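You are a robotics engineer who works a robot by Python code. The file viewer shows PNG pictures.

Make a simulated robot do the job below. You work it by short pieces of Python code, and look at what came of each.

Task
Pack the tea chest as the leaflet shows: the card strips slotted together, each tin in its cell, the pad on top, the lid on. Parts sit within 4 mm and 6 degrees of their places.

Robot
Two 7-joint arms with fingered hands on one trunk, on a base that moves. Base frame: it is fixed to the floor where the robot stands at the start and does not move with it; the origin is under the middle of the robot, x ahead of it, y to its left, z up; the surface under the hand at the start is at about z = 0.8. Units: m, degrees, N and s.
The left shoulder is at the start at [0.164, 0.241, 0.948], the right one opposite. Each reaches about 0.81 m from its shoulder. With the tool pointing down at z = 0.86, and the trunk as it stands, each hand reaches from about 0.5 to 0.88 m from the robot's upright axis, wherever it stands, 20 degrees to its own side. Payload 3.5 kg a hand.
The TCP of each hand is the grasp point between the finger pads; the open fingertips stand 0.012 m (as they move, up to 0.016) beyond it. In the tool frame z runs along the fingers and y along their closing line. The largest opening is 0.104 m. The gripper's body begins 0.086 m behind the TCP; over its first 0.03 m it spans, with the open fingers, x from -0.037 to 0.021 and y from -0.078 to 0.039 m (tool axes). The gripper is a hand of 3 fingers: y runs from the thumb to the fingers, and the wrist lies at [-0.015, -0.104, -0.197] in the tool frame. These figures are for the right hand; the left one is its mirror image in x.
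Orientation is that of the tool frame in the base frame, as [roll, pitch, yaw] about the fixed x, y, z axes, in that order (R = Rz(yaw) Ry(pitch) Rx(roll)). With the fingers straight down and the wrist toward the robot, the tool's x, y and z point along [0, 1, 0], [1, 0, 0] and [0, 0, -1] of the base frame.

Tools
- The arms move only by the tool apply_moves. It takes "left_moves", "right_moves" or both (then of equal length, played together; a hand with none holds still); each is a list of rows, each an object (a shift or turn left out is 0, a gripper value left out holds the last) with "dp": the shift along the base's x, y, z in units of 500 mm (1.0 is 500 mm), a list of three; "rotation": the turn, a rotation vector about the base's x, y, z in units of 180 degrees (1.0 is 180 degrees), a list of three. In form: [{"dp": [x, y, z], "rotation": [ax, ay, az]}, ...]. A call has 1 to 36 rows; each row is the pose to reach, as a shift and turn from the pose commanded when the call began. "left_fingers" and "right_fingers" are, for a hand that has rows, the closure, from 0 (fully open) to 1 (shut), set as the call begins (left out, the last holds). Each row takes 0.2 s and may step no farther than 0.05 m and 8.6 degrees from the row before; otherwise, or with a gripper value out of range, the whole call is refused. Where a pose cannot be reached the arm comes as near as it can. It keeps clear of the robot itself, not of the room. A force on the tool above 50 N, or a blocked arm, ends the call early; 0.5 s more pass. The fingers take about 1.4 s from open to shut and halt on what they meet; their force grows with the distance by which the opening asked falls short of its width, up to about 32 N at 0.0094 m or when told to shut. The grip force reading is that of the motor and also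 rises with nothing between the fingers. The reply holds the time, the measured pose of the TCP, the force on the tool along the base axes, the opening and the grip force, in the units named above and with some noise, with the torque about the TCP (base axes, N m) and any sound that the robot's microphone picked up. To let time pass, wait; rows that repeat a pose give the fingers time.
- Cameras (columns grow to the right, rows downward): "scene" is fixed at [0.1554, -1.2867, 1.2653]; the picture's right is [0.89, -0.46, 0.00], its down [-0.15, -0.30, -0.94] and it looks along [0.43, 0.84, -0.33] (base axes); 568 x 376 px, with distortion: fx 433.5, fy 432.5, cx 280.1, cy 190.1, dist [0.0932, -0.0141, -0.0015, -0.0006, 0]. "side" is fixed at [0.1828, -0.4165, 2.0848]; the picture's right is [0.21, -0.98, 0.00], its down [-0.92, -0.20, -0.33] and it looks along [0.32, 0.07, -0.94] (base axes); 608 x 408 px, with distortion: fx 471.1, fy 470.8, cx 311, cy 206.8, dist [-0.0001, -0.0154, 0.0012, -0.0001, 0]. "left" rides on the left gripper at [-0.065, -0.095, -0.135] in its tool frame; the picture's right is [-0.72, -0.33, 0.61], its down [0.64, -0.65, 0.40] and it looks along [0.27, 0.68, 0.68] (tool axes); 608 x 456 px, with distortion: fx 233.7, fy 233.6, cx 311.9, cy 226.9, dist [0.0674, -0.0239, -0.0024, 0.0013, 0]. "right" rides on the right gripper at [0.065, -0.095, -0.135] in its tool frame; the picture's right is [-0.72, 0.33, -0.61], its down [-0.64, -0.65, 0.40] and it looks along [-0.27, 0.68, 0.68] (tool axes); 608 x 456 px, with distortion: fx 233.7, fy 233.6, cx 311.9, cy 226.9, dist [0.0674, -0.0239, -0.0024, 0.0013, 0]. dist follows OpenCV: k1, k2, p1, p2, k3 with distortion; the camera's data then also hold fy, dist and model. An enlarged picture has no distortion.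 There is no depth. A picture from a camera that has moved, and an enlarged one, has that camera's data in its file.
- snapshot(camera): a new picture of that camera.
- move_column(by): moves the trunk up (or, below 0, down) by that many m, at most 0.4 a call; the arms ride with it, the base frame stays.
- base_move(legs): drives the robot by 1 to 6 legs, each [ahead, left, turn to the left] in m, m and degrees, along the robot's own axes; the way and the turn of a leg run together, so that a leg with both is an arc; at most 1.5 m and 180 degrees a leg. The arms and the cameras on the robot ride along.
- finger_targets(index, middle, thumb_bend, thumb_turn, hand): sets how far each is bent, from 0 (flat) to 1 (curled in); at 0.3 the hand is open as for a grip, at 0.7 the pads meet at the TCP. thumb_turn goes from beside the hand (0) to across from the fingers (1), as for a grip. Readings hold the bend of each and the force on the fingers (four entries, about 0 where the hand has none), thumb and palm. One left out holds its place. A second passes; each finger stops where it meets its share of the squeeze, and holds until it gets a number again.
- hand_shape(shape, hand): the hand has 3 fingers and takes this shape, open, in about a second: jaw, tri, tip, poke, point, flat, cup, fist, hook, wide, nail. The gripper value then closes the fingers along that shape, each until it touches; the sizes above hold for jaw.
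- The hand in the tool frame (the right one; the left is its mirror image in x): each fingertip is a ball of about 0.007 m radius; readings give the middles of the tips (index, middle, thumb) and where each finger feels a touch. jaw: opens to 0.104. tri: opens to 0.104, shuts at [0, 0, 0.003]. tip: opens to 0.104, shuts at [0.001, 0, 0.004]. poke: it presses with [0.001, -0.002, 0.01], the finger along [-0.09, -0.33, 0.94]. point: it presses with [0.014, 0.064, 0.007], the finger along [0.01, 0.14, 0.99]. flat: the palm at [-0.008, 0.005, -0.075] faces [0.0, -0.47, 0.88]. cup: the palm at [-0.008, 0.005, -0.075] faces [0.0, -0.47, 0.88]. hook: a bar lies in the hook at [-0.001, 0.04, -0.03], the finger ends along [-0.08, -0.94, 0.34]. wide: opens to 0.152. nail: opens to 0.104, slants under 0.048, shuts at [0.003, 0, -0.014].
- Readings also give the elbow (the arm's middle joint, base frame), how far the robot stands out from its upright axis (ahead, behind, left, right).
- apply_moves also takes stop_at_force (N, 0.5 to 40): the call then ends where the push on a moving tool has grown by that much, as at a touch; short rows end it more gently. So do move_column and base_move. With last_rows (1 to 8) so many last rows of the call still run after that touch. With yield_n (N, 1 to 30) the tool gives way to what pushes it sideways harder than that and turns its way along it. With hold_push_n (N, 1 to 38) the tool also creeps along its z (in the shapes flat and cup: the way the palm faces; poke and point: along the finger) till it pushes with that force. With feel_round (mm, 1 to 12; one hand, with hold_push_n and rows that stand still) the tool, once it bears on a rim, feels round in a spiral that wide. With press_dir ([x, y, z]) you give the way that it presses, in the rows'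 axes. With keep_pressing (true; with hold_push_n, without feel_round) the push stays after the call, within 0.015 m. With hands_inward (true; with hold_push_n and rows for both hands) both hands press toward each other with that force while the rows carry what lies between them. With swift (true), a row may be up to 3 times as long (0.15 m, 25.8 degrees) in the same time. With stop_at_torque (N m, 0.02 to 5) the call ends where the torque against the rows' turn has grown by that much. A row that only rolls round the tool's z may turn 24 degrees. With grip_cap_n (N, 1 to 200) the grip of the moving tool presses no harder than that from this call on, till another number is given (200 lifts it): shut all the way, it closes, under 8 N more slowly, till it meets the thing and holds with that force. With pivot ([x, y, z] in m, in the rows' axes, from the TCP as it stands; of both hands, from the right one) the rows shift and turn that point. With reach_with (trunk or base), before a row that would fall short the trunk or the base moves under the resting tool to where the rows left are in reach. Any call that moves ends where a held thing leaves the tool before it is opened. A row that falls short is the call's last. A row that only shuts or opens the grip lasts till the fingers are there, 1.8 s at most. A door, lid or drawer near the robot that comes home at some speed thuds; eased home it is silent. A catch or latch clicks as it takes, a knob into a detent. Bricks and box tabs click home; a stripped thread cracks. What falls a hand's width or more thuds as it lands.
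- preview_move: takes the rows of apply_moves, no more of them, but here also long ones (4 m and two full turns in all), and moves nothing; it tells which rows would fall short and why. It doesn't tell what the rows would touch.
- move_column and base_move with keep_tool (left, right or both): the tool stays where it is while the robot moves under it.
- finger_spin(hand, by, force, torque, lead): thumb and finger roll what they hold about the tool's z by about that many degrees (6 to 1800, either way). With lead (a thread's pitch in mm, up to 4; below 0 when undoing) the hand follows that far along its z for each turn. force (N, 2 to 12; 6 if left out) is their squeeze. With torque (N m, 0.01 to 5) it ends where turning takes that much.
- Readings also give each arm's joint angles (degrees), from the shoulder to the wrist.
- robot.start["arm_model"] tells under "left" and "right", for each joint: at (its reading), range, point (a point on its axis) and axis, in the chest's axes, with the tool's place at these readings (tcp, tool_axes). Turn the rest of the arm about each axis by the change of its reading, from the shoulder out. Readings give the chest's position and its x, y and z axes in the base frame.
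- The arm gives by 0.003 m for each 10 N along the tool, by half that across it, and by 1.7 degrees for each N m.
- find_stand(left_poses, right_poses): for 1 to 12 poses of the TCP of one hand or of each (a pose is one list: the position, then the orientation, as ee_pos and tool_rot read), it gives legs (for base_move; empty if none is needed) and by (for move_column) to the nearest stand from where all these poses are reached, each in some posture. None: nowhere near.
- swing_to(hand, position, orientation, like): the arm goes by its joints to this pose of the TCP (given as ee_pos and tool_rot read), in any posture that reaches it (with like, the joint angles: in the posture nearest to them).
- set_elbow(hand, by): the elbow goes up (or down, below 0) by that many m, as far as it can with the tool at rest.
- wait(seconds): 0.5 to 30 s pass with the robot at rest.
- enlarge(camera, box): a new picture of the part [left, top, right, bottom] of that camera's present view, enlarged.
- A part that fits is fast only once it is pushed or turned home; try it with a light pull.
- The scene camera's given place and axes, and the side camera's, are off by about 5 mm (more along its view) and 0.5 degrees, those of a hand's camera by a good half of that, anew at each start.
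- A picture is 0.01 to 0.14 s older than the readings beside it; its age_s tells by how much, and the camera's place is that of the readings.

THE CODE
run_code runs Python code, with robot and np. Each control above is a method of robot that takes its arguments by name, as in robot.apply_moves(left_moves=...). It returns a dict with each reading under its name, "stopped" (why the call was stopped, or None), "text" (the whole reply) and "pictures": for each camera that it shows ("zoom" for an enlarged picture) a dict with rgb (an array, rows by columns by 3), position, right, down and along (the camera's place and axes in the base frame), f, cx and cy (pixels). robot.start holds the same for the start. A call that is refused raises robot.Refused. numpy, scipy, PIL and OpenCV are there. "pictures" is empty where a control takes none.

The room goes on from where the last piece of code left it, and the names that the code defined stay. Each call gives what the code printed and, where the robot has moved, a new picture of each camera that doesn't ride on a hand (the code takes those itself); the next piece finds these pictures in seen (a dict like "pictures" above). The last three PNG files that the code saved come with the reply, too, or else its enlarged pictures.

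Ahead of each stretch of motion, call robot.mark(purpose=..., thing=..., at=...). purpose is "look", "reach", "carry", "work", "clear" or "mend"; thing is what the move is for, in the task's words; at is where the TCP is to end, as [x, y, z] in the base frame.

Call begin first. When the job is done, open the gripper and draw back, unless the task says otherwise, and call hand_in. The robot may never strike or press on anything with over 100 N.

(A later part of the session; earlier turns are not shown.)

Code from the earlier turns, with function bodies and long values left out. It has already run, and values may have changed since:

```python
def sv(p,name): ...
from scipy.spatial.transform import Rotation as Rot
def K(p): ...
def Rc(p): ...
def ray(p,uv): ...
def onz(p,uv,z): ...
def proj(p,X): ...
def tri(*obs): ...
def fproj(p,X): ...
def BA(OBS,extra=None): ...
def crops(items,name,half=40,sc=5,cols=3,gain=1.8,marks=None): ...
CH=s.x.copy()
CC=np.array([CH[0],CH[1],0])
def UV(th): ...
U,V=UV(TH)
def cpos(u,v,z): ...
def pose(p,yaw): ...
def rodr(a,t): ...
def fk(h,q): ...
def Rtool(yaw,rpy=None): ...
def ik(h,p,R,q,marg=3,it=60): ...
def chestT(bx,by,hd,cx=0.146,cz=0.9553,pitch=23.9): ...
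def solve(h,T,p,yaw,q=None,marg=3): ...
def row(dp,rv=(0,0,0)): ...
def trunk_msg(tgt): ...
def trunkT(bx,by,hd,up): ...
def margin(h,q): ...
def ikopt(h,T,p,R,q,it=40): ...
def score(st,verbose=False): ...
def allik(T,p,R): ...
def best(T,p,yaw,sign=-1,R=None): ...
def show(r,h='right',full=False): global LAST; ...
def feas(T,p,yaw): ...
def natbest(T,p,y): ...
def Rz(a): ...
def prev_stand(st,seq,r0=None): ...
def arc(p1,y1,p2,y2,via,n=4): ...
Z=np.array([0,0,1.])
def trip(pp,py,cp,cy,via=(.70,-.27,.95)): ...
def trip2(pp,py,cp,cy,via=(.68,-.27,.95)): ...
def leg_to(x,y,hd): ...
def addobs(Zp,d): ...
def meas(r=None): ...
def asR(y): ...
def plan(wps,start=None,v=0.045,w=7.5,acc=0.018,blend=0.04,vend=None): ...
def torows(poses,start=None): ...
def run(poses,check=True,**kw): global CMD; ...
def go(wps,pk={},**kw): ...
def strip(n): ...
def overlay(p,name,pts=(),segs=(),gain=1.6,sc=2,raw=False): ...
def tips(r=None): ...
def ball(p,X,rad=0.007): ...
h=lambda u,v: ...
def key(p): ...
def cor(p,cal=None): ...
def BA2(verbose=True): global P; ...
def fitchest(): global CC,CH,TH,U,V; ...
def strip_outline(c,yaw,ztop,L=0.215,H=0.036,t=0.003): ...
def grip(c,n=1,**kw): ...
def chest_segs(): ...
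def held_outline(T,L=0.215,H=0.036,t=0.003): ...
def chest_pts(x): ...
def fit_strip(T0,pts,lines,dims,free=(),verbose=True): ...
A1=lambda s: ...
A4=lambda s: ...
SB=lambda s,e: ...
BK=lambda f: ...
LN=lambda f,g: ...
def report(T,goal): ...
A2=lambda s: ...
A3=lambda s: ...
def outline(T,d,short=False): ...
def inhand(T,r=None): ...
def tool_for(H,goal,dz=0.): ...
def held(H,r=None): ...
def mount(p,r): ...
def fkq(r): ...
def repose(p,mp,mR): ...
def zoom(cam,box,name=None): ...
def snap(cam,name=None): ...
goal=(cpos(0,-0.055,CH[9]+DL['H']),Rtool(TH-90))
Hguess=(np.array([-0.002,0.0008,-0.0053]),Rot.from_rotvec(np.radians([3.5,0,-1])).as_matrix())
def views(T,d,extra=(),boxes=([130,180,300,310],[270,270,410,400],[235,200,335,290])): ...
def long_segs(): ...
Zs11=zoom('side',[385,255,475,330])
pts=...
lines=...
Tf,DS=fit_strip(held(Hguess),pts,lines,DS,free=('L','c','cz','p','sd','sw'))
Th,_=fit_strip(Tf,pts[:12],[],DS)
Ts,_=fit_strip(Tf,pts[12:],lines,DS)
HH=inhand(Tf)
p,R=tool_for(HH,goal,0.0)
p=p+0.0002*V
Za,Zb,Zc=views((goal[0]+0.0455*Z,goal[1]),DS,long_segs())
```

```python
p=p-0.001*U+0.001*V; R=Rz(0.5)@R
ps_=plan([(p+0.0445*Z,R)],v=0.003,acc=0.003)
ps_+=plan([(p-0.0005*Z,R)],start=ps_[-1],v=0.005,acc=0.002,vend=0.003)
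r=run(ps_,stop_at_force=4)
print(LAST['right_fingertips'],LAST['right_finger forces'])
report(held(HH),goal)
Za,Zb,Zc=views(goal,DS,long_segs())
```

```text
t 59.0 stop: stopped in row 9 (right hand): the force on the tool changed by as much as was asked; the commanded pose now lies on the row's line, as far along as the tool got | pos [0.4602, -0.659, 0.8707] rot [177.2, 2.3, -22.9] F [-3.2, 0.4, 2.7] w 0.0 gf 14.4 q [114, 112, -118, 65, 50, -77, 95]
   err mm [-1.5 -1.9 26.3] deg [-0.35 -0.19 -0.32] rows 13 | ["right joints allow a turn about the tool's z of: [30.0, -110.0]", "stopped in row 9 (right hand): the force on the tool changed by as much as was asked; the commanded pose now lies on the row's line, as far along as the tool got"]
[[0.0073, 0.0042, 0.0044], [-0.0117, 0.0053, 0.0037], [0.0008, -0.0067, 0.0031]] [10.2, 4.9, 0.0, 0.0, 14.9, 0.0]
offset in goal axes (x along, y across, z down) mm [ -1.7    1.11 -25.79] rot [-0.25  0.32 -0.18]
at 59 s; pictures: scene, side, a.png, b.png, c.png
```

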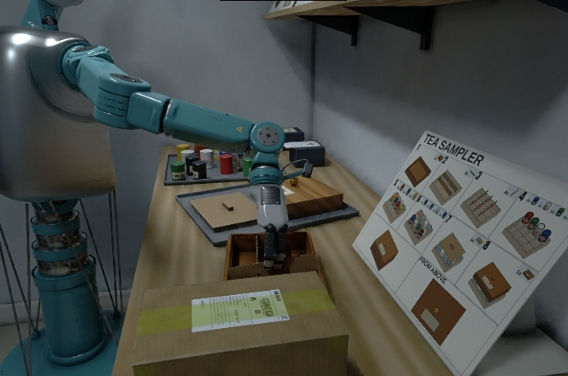

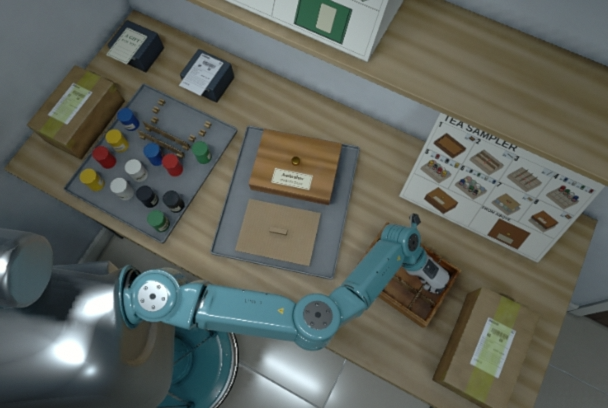

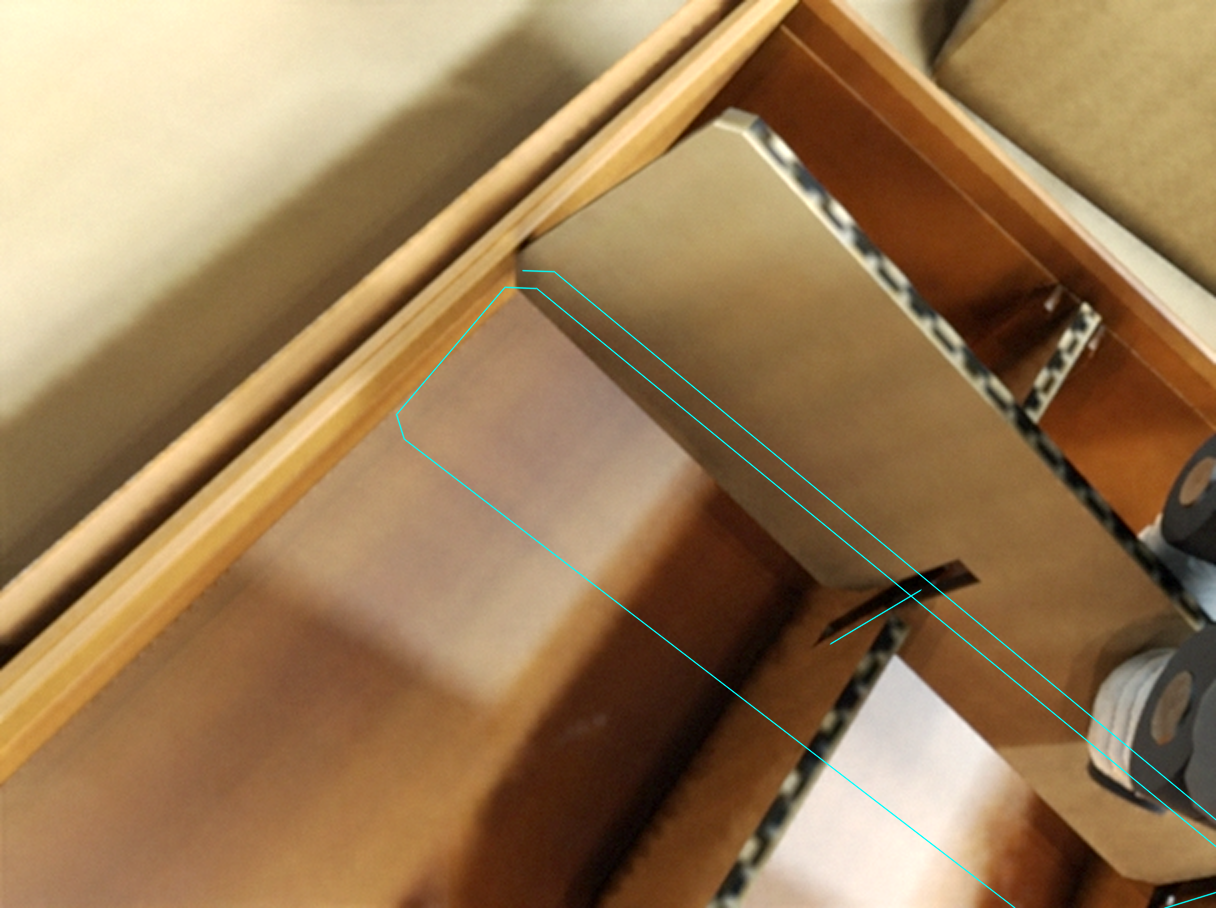

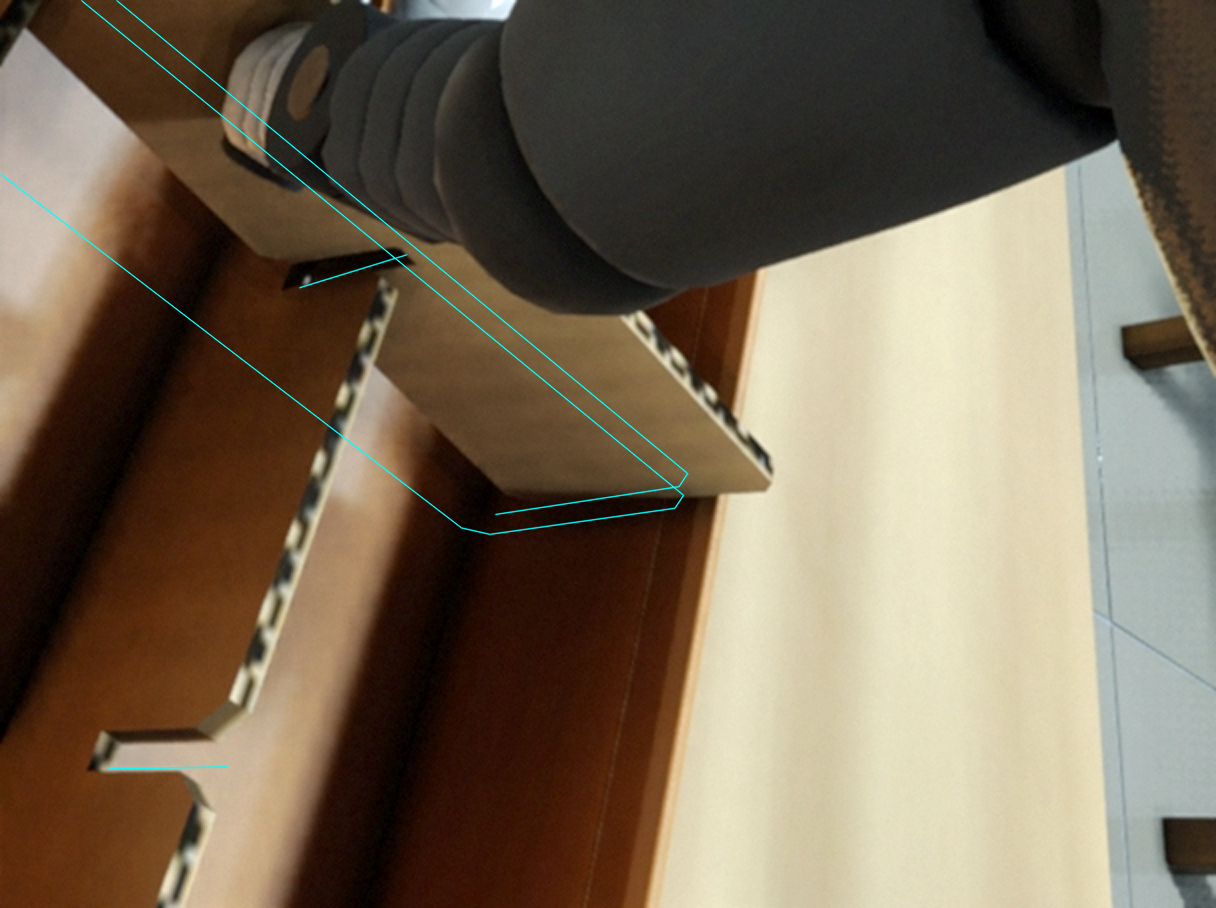

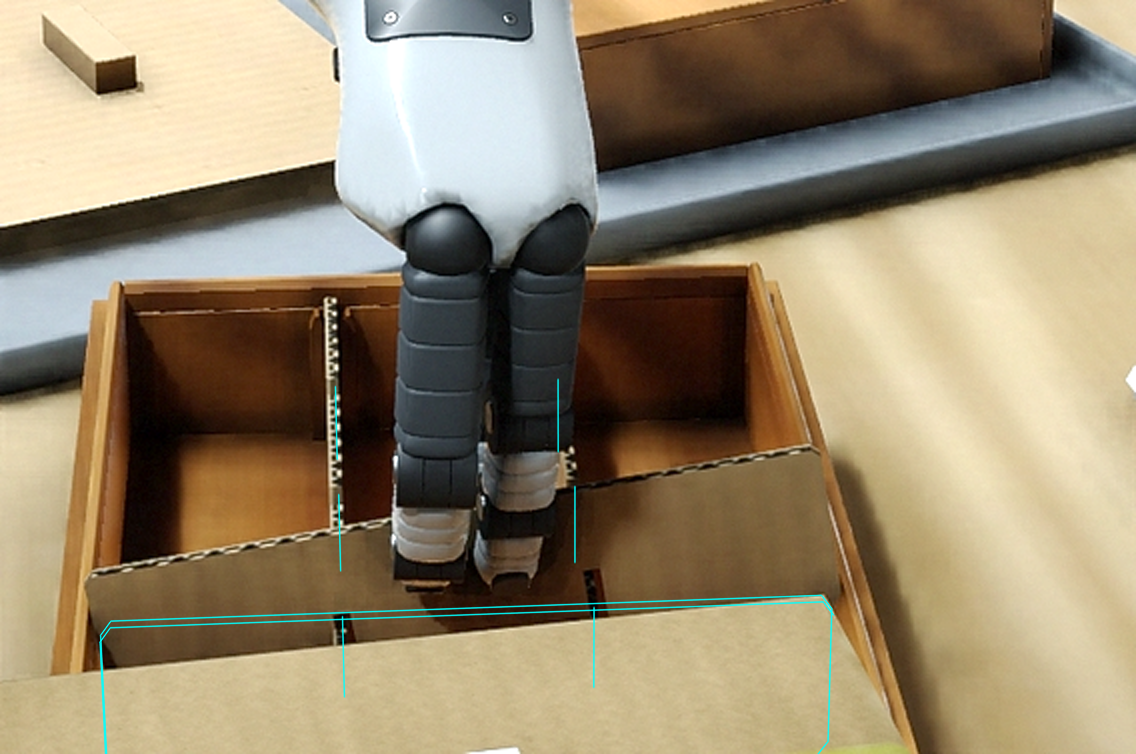

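```python
pts=[(Za,h(746,133),A1(1)),(Za,h(716,122),A2(1)),(Za,h(519,254),A3(1)),(Za,h(516,286),A4(1)),(Za,h(958,560),SB(1,1)),(Za,h(980,581),SB(1,-1)),
 (Zb,h(772,481),A1(-1)),(Zb,h(766,490),A2(-1)),(Zb,h(505,493),A4(-1)),
 (Zc,h(93,577),BK(A1(-1))),(Zc,h(809,452),BK(A1(1))),(Zc,h(583,571),BK(SB(1,-1))),(Zc,h(600,568),BK(SB(1,1))),(Zc,h(333,615),BK(SB(-1,-1))),(Zc,h(350,612),BK(SB(-1,1)))]
Tf,_=fit_strip(held(HH),pts,[],DS); report(Tf,goal)
for f in (A3(1),A4(1),A2(-1),A3(-1),A4(-1)): X=Tf[0]+Tf[1]@np.array(f(DS)); print(np.round([(X-CC)@U*1000,(X-CC)@V*1000,X[2]*1000],1))
print('pinch',(meas()[0]-CC)@U,(meas()[0]-CC)@V,meas()[0][2])
Zs12=zoom('side',[385,245,475,330]); overlay(Zs12,'a.png',[],outline(Tf,DS)+chest_segs()[:1],gain=2)
Zx=zoom('right',[175,195,225,235]); overlay(Zx,'b.png',[],[],gain=2)
overlay(Zc,'c.png',[],outline(Tf,DS)+chest_segs()[:1],gain=2)
```

```text
res [2.1, -0.8, -3.9, 1.7, -3.1, 0.1, -1.3, -1.6, 1.2, -0.9, 1.4, 0.0, 4.3, 0.3, -0.4, 1.6, 3.0, 0.4, 1.1, 1.0, -1.4, -1.7, 0.0, 1.1, -0.2, 1.1, 0.8, 2.0, 0.6, 1.9]
{'L': 0.1606, 'H': 0.0407, 'c': 0.0024, 'p': 0.0275, 'sd': 0.0204, 'sw': 0.0037, 't': 0.0028, 'cz': 0.0034}
offset in goal axes (x along, y across, z down) mm [ -3.57   1.06 -25.52] rot [ 0.6  9.3 -0.4]
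[ 81.7 -53.7 852. ]
[ 79.9 -53.7 848.3]
[-82.3 -55.1 859.5]
[-76.8 -54.7 826.1]
[-73.9 -54.7 823.1]
pinch 0.0014174757208564191 -0.05726901762747993 0.8707
at 59 s; pictures: a.png, b.png, c.png
```

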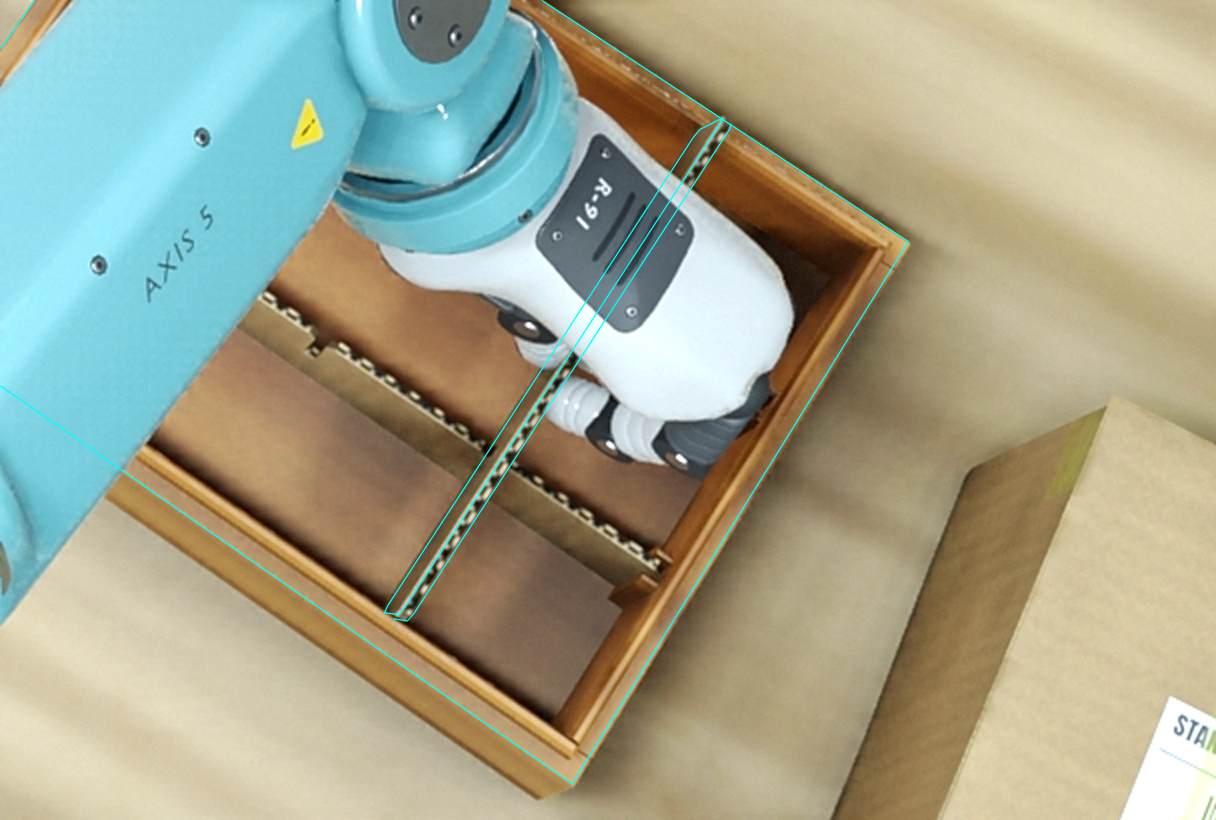

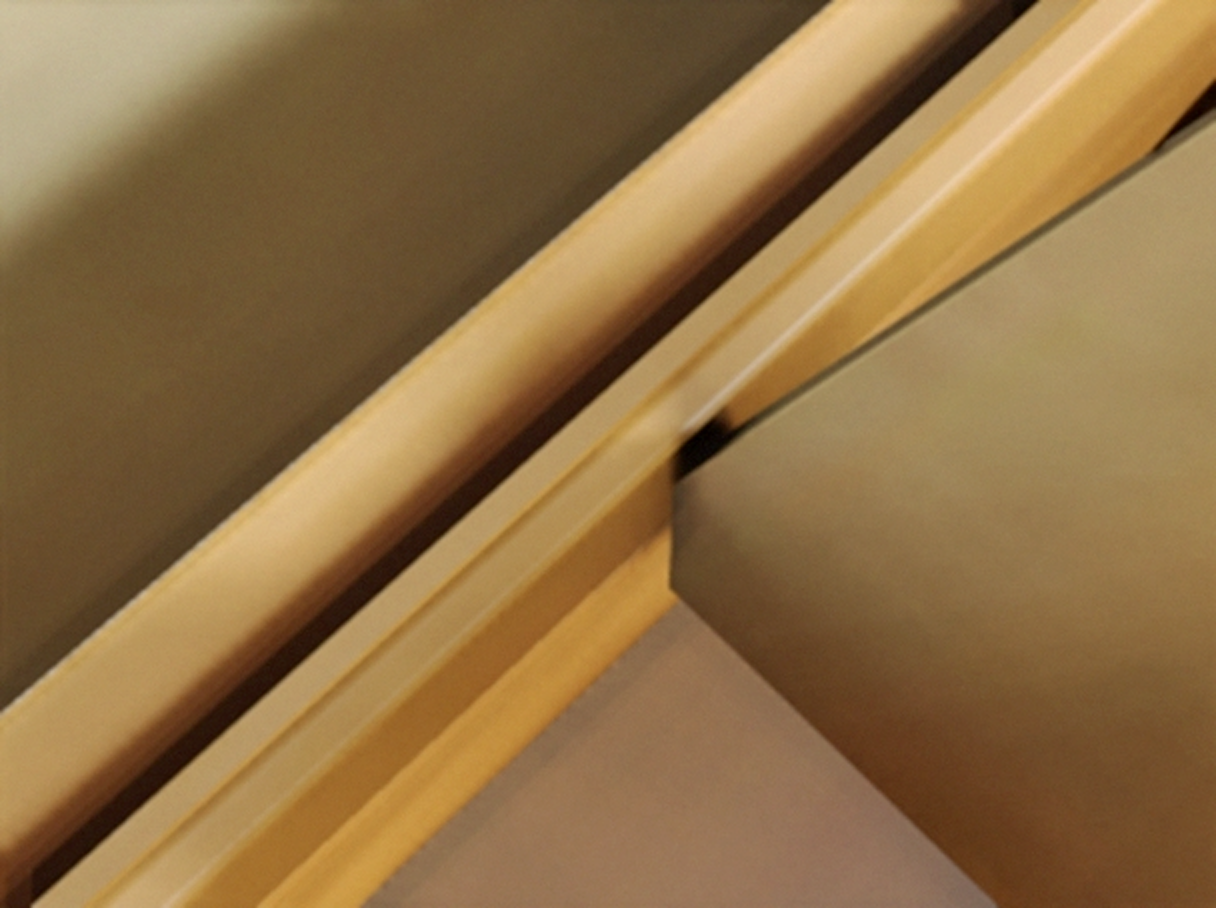

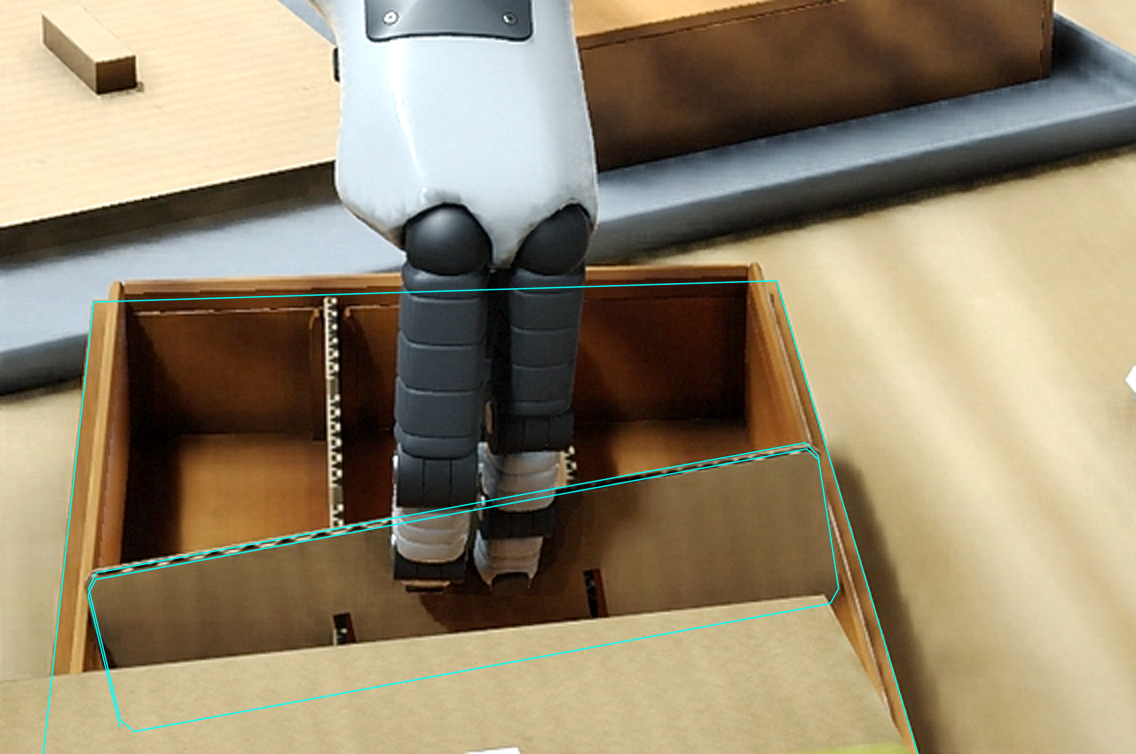

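```python
HH=inhand(Tf); CMD=meas()
def spose(th,du,dz,gl=None):
    gl=gl or goal
    return (gl[0]+gl[1]@np.array([du,0,-dz]),gl[1]@Rot.from_rotvec([0,np.radians(th),0]).as_matrix())
seq=[spose(7.0,-0.0030,0.0293),spose(4.5,-0.0022,0.0328),spose(2.0,-0.0012,0.0348),spose(0.5,-0.0005,0.0352),spose(0,-0.0003,0.035)]
for T in seq:
    print([np.round([((T[0]+T[1]@np.array(f(DS)))-CC)@U*1000,(T[0]+T[1]@np.array(f(DS)))[2]*1000],1).tolist() for f in (A3(1),A3(-1),A2(-1))])
robot.mark(purpose='mend',thing='short card strip',at=tool_for(HH,seq[-1])[0].tolist())
r=run([tool_for(HH,T) for T in seq])
print(LAST['right_fingertips'],LAST['right_finger forces'])
report(held(HH),goal)
Za,Zb,Zc=views(spose(0,0,0.035),DS,long_segs())
```

```text
[[81.3, 852.4], [-78.2, 832.8], [-82.3, 866.5]]
[[80.8, 852.3], [-79.3, 839.6], [-82.0, 873.4]]
[[80.4, 850.7], [-80.2, 845.1], [-81.3, 878.9]]
[[80.1, 848.9], [-80.5, 847.5], [-80.8, 881.4]]
[[80.0, 848.0], [-80.6, 848.0], [-80.6, 881.9]]
t 60.3 stop: None | pos [0.4641, -0.6585, 0.8805] rot [177.0, 11.6, -23.4] F [-2.7, -0.3, 2.3] w 0.0 gf 14.2 q [114, 103, -123, 53, 57, -81, 87]
   err mm [1.3 0.5 1. ] deg [ 0.31 -0.14 -0.1 ] rows 5 | ["right joints allow a turn about the tool's z of: [10.0, -100.0]"]
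[[0.0073, 0.0042, 0.0044], [-0.011, 0.005, 0.0051], [0.0008, -0.0067, 0.0031]] [10.4, 4.9, 0.0, 0.0, 14.4, 0.0]
offset in goal axes (x along, y across, z down) mm [  0.72  -1.01 -36.05] rot [0.34 0.   0.1 ]
at 60 s; pictures: scene, side, a.png, b.png, c.png
```

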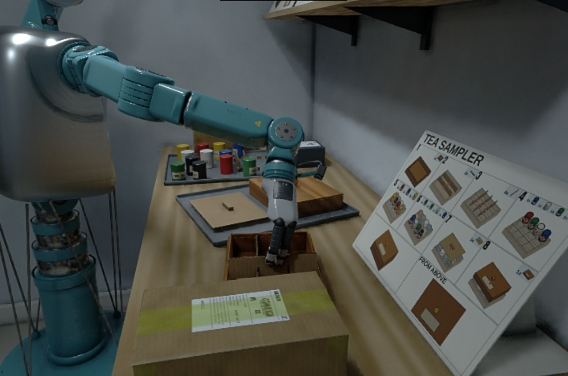

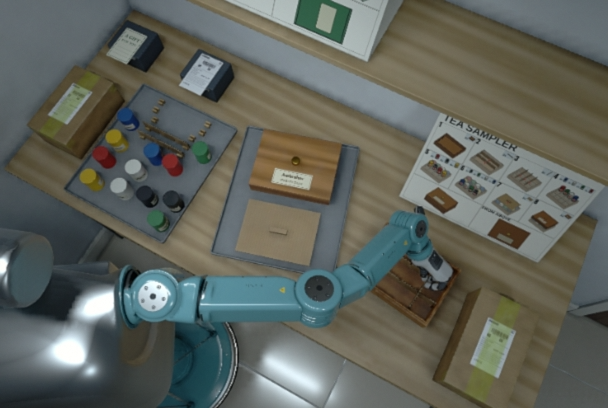

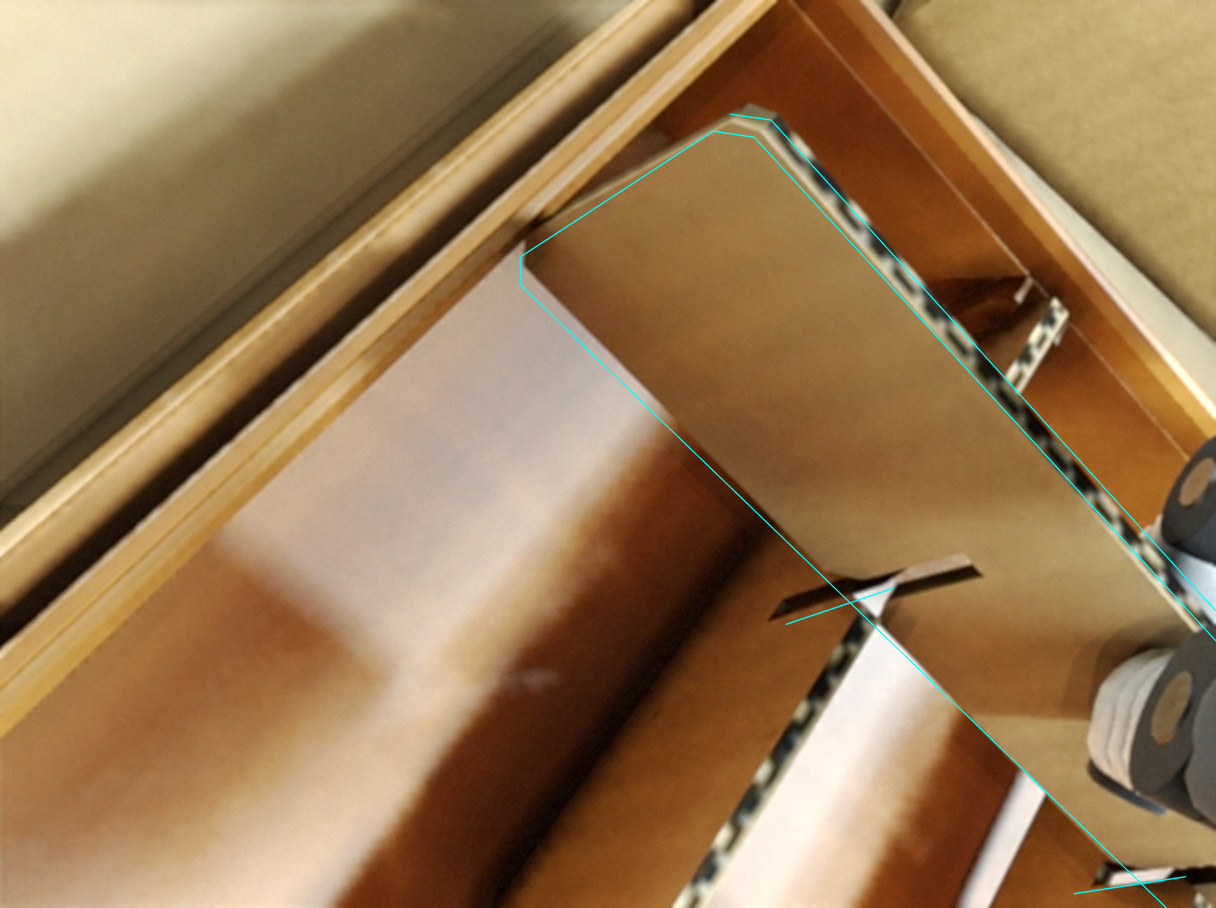

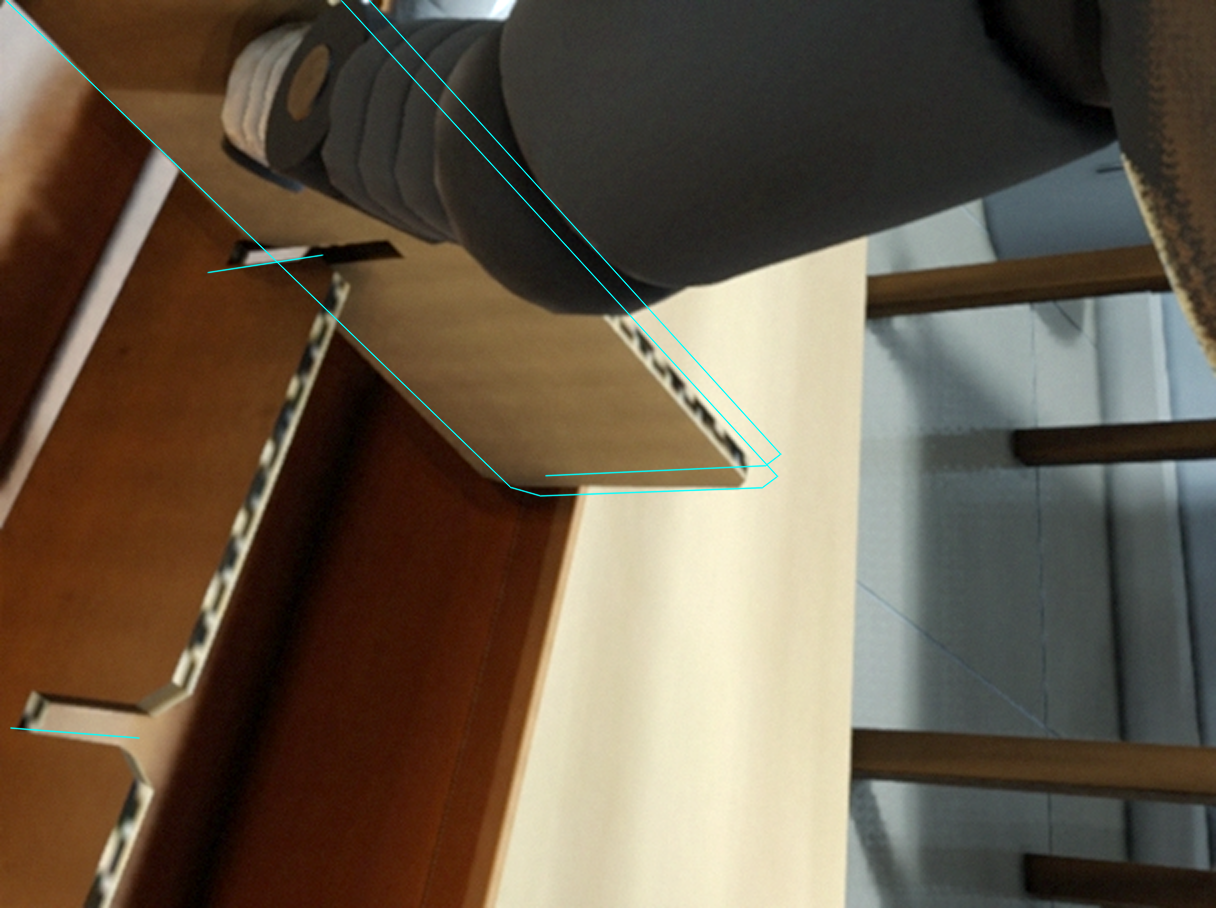

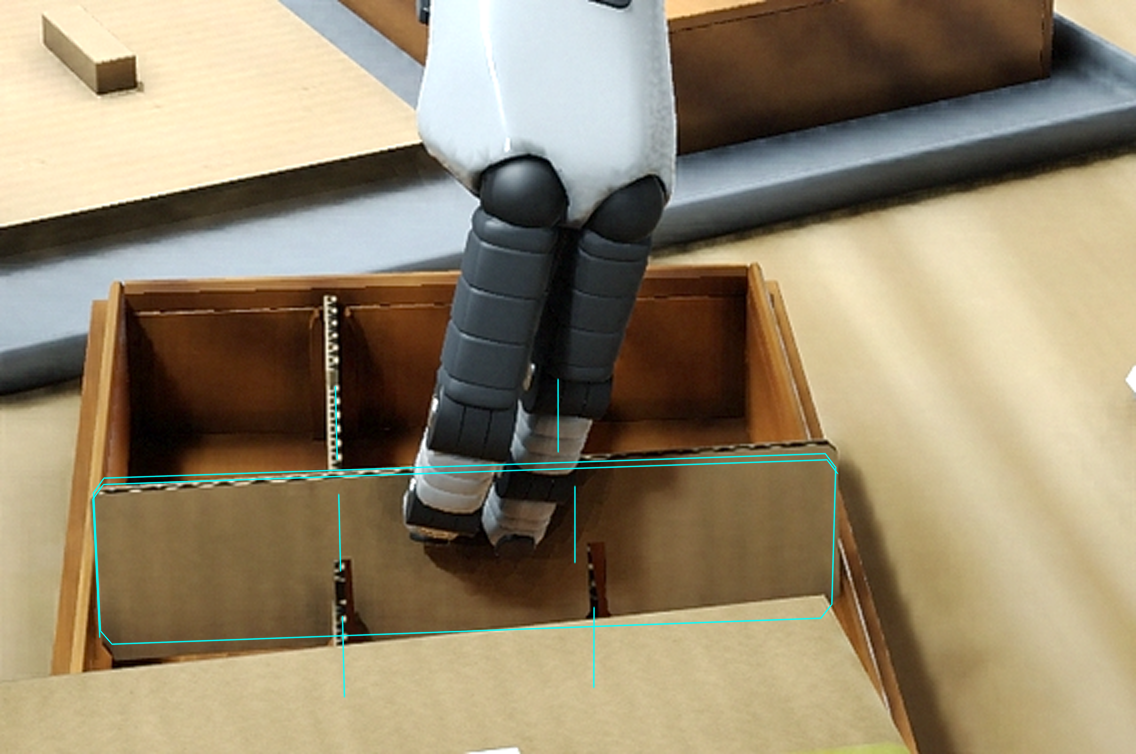

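```python
print(LAST['right_torque'])
pts=[(Za,h(765,128),A1(1)),(Za,h(731,117),A2(1)),(Za,h(527,235),A3(1)),(Za,h(524,264),A4(1)),(Za,h(964,554),SB(1,1)),(Za,h(984,576),SB(1,-1)),
 (Zb,h(748,474),A1(-1)),(Zb,h(740,486),A2(-1)),(Zb,h(388,241),SB(-1,1)),(Zb,h(404,259),SB(-1,-1)),
 (Zc,h(103,494),BK(A1(-1))),(Zc,h(826,447),BK(A1(1))),(Zc,h(588,544),BK(SB(1,-1))),(Zc,h(605,543),BK(SB(1,1))),(Zc,h(334,560),BK(SB(-1,-1))),(Zc,h(351,559),BK(SB(-1,1)))]
Tf,_=fit_strip(held(HH),pts,[],DS); report(Tf,goal)
HH=inhand(Tf); CMD=meas()
T=spose(0,-0.0011,0.0345)
r=run([tool_for(HH,spose(0.8,-0.0012,0.0352)),tool_for(HH,T),tool_for(HH,T),tool_for(HH,T)])
print(r['right_torque'],LAST['right_fingertips'],LAST['right_finger forces'])
report(held(HH),goal)
Za,Zb,Zc=views(spose(0,0,0.0345),DS,long_segs())
```

```text
[-0.04, -0.07, -0.02]
res [3.7, -0.4, -0.6, 1.1, -1.5, 0.6, -0.3, 0.1, 0.0, -1.0, 0.7, -0.4, 3.1, 2.9, -0.9, 2.0, 1.0, -0.4, 1.6, -0.2, 0.5, 0.8, 0.2, -1.0, 0.6, 0.8, 0.5, 0.7, 1.3, 1.8, 1.2, 1.7]
{'L': 0.1606, 'H': 0.0407, 'c': 0.0024, 'p': 0.0275, 'sd': 0.0204, 'sw': 0.0037, 't': 0.0028, 'cz': 0.0034}
offset in goal axes (x along, y across, z down) mm [  0.02  -0.49 -35.07] rot [-0.53  2.28 -0.05]
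t 61.3 stop: None | pos [0.4658, -0.6564, 0.8786] rot [177.7, 13.9, -22.9] F [2.6, -0.2, -1.6] w 0.0 gf 15.0 q [114, 100, -126, 49, 60, -80, 84]
   err mm [ 3.1  2.  -1.1] deg [ 0.14 -0.04  0.39] rows 4 | ["right joints allow a turn about the tool's z of: [10.0, -90.0]"]
[-0.02, -0.05, -0.03] [[0.0069, 0.0046, 0.0046], [-0.0105, 0.0046, 0.0041], [0.001, -0.0074, 0.0036]] [9.7, 4.7, 0.0, 0.0, 14.4, 0.0]
offset in goal axes (x along, y across, z down) mm [  0.94  -3.01 -33.37] rot [ 0.14 -0.02 -0.39]
at 61 s; pictures: scene, side, a.png, b.png, c.png
```

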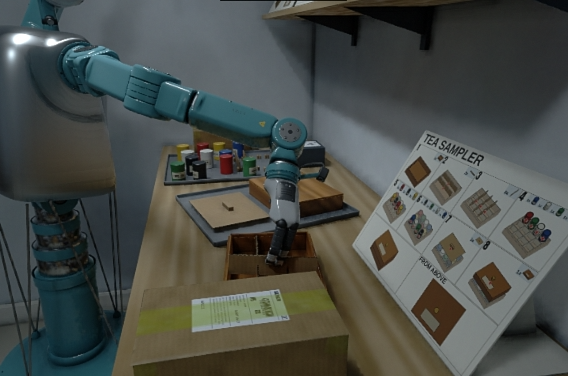

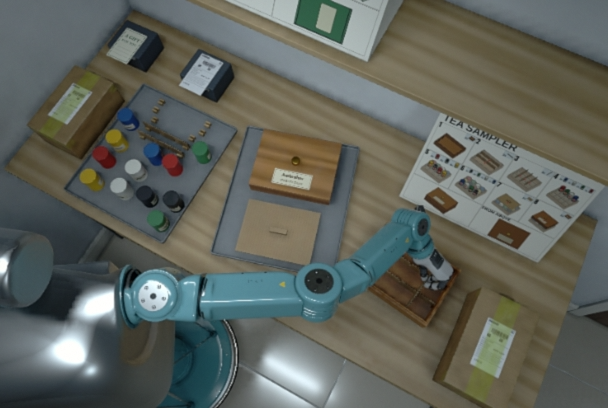

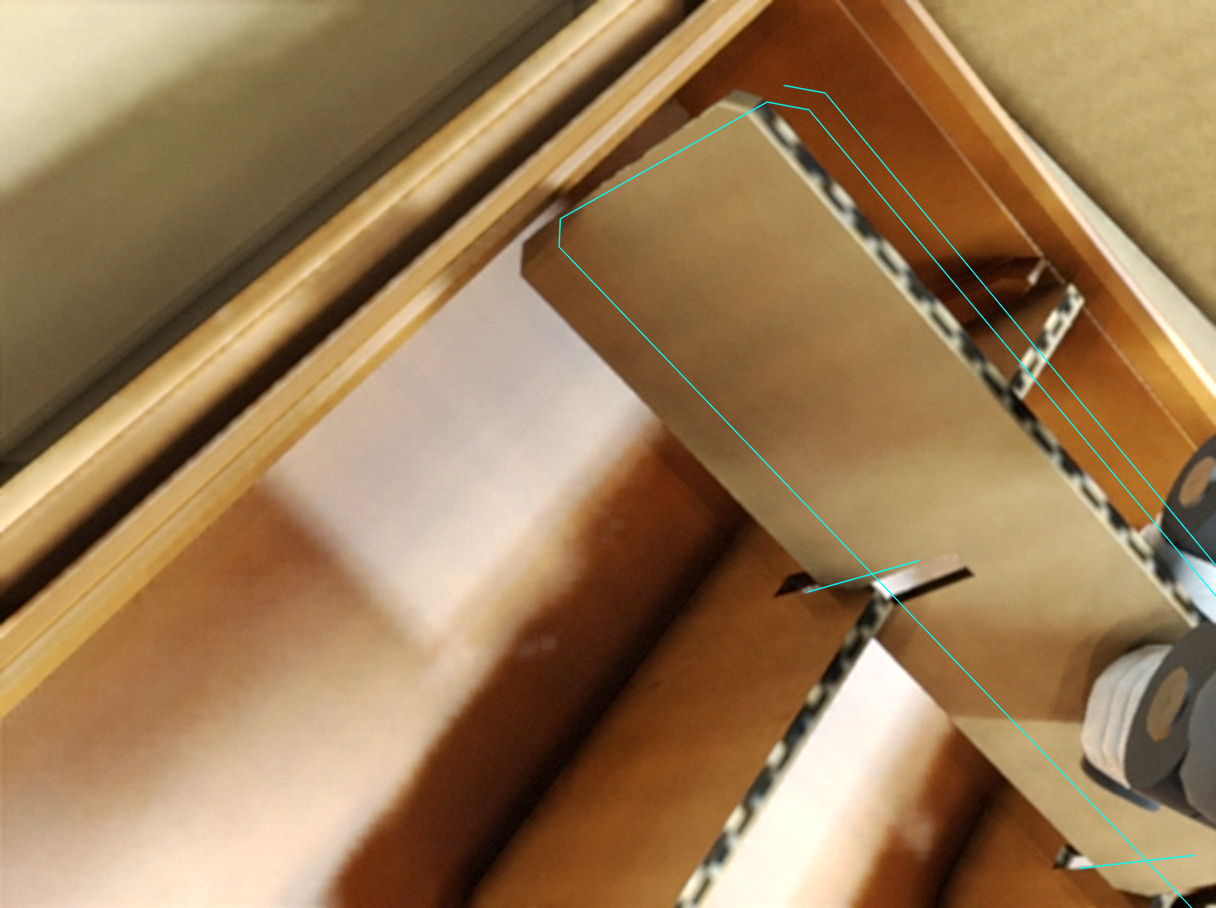

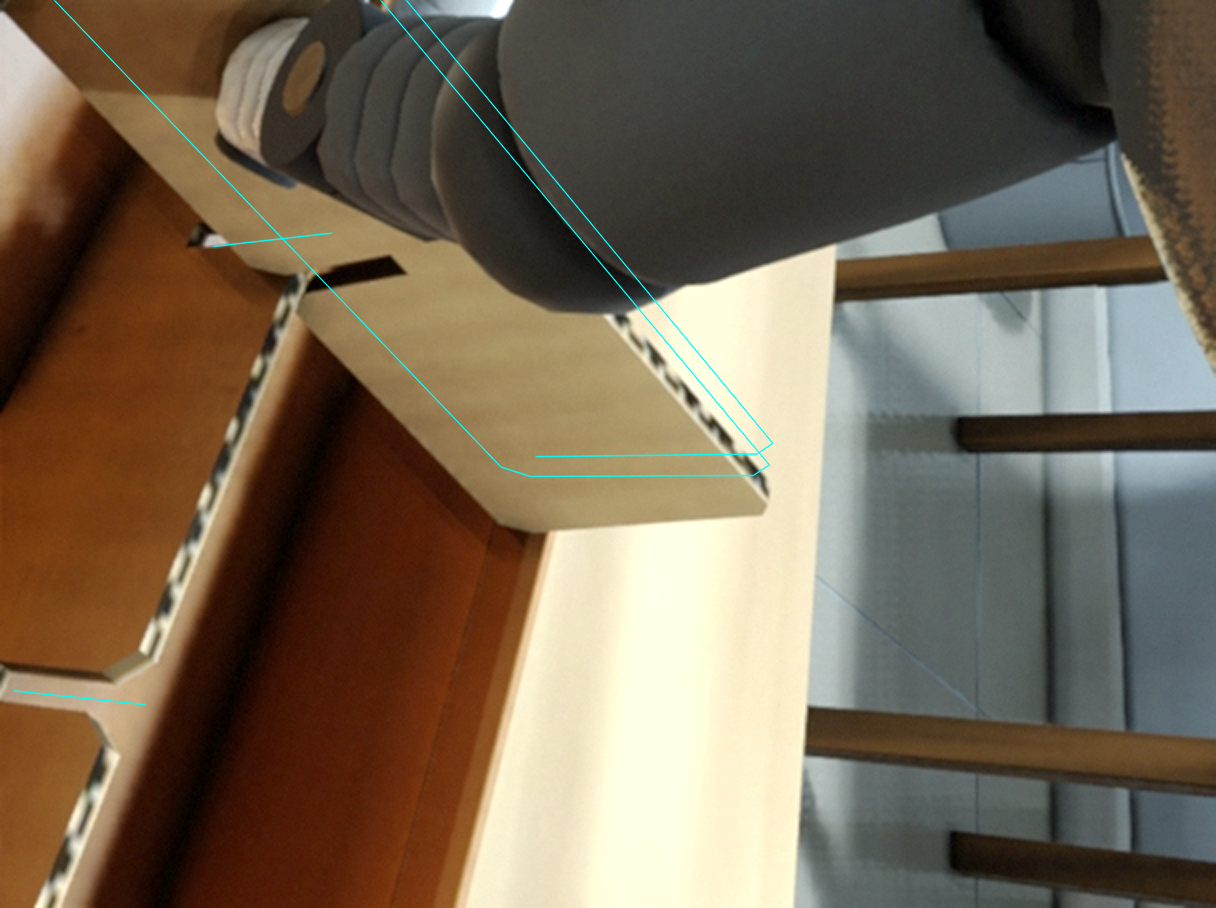

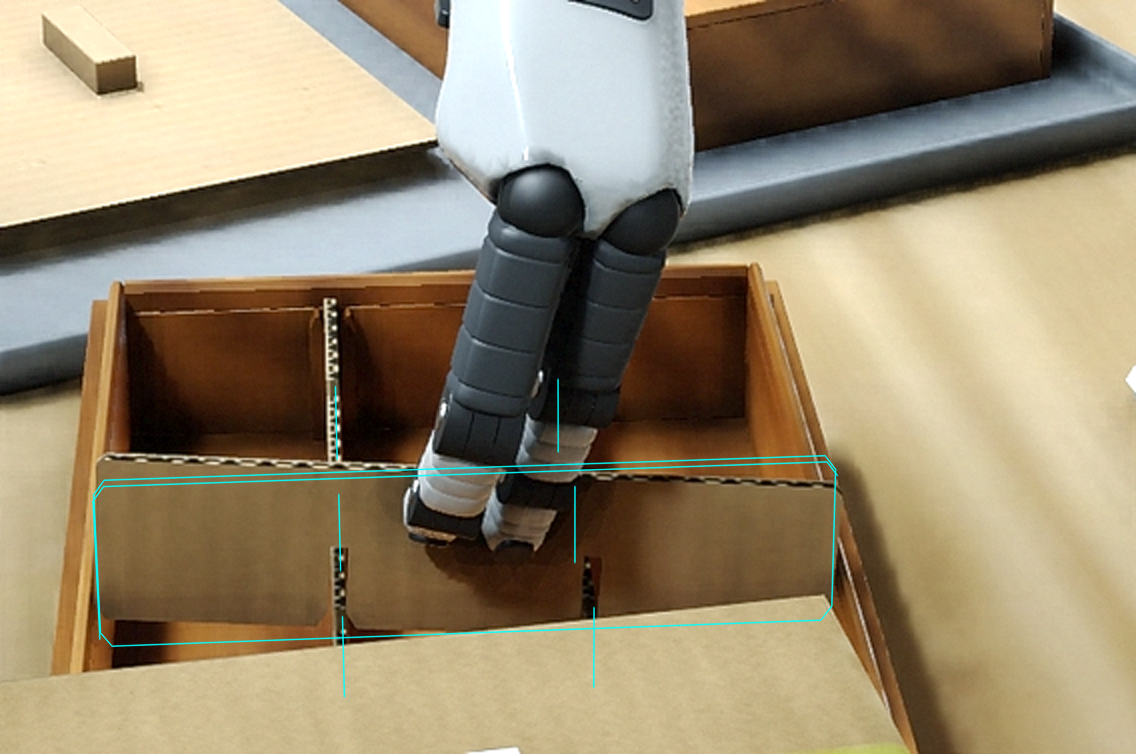

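```python
pts=[(Za,h(750,112),A1(1)),(Za,h(718,103),A2(1)),(Za,h(523,245),A3(1)),(Za,h(521,273),A4(1)),(Za,h(956,553),SB(1,1)),(Za,h(975,574),SB(1,-1)),
 (Zb,h(769,502),A1(-1)),(Zb,h(763,513),A2(-1)),(Zb,h(535,533),A3(-1)),(Zb,h(500,526),A4(-1)),(Zb,h(391,255),SB(-1,1)),(Zb,h(408,273),SB(-1,-1)),
 (Zc,h(106,462),BK(A1(-1))),(Zc,h(832,488),BK(A1(1))),(Zc,h(584,557),BK(SB(1,-1))),(Zc,h(601,558),BK(SB(1,1))),(Zc,h(331,548),BK(SB(-1,-1))),(Zc,h(348,549),BK(SB(-1,1))),(Zc,h(108,620),BK(A4(-1)))]
Tf,_=fit_strip(held(HH),pts,[],DS); report(Tf,goal)
def corners(T):
    for n,f in (('back A2',A2(1)),('back A3',A3(1)),('back A4',A4(1)),('front A2',A2(-1)),('front A3',A3(-1)),('front A4',A4(-1)),('slot b',lambda d:(d['p'],0,d['H']-.004)),('slot f',lambda d:(-d['p'],0,d['H']-.004))):
        X=T[0]+T[1]@(np.array(f(DS))*[1,0,1]); print(n,np.round([(X-CC)@U*1000,(X-CC)@V*1000,X[2]*1000],1),end='; ')
    print()
corners(Tf)
Zs13=zoom('side',[385,245,475,330]); overlay(Zs13,'a.png',[],outline(Tf,DS)+long_segs(),gain=2)
Zx=zoom('scene',[235,250,275,290]); overlay(Zx,'b.png',[],outline(Tf,DS),gain=2)
```

```text
res [4.1, 0.0, -0.2, 2.0, -0.5, 0.0, 0.3, 0.9, -0.4, -0.9, 1.1, 0.5, 2.8, -0.1, -1.9, 1.2, -0.9, 0.6, 1.2, -0.2, 0.5, -0.6, 1.1, 0.4, 3.6, -0.3, 1.0, -0.4, 1.9, 0.9, 1.8, 0.7, 2.6, 1.0, 2.5, 0.8, 1.8, 0.8]
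{'L': 0.1606, 'H': 0.0407, 'c': 0.0024, 'p': 0.0275, 'sd': 0.0204, 'sw': 0.0037, 't': 0.0028, 'cz': 0.0034}
offset in goal axes (x along, y across, z down) mm [  1.93  -2.66 -32.94] rot [ 3.12 -3.13  2.5 ]
back A2 [ 81.9 -55.5 875.4]; back A3 [ 80.1 -53.6 841.6]; back A4 [ 77.5 -53.4 838.3]; front A2 [-78.4 -48.8 884.3]; front A3 [-80.2 -46.9 850.6]; front A4 [-78.  -46.8 847. ]; slot b [ 27.4 -51.5 845.1]; slot f [-27.4 -49.1 848.2];
at 61 s; pictures: a.png, b.png
```

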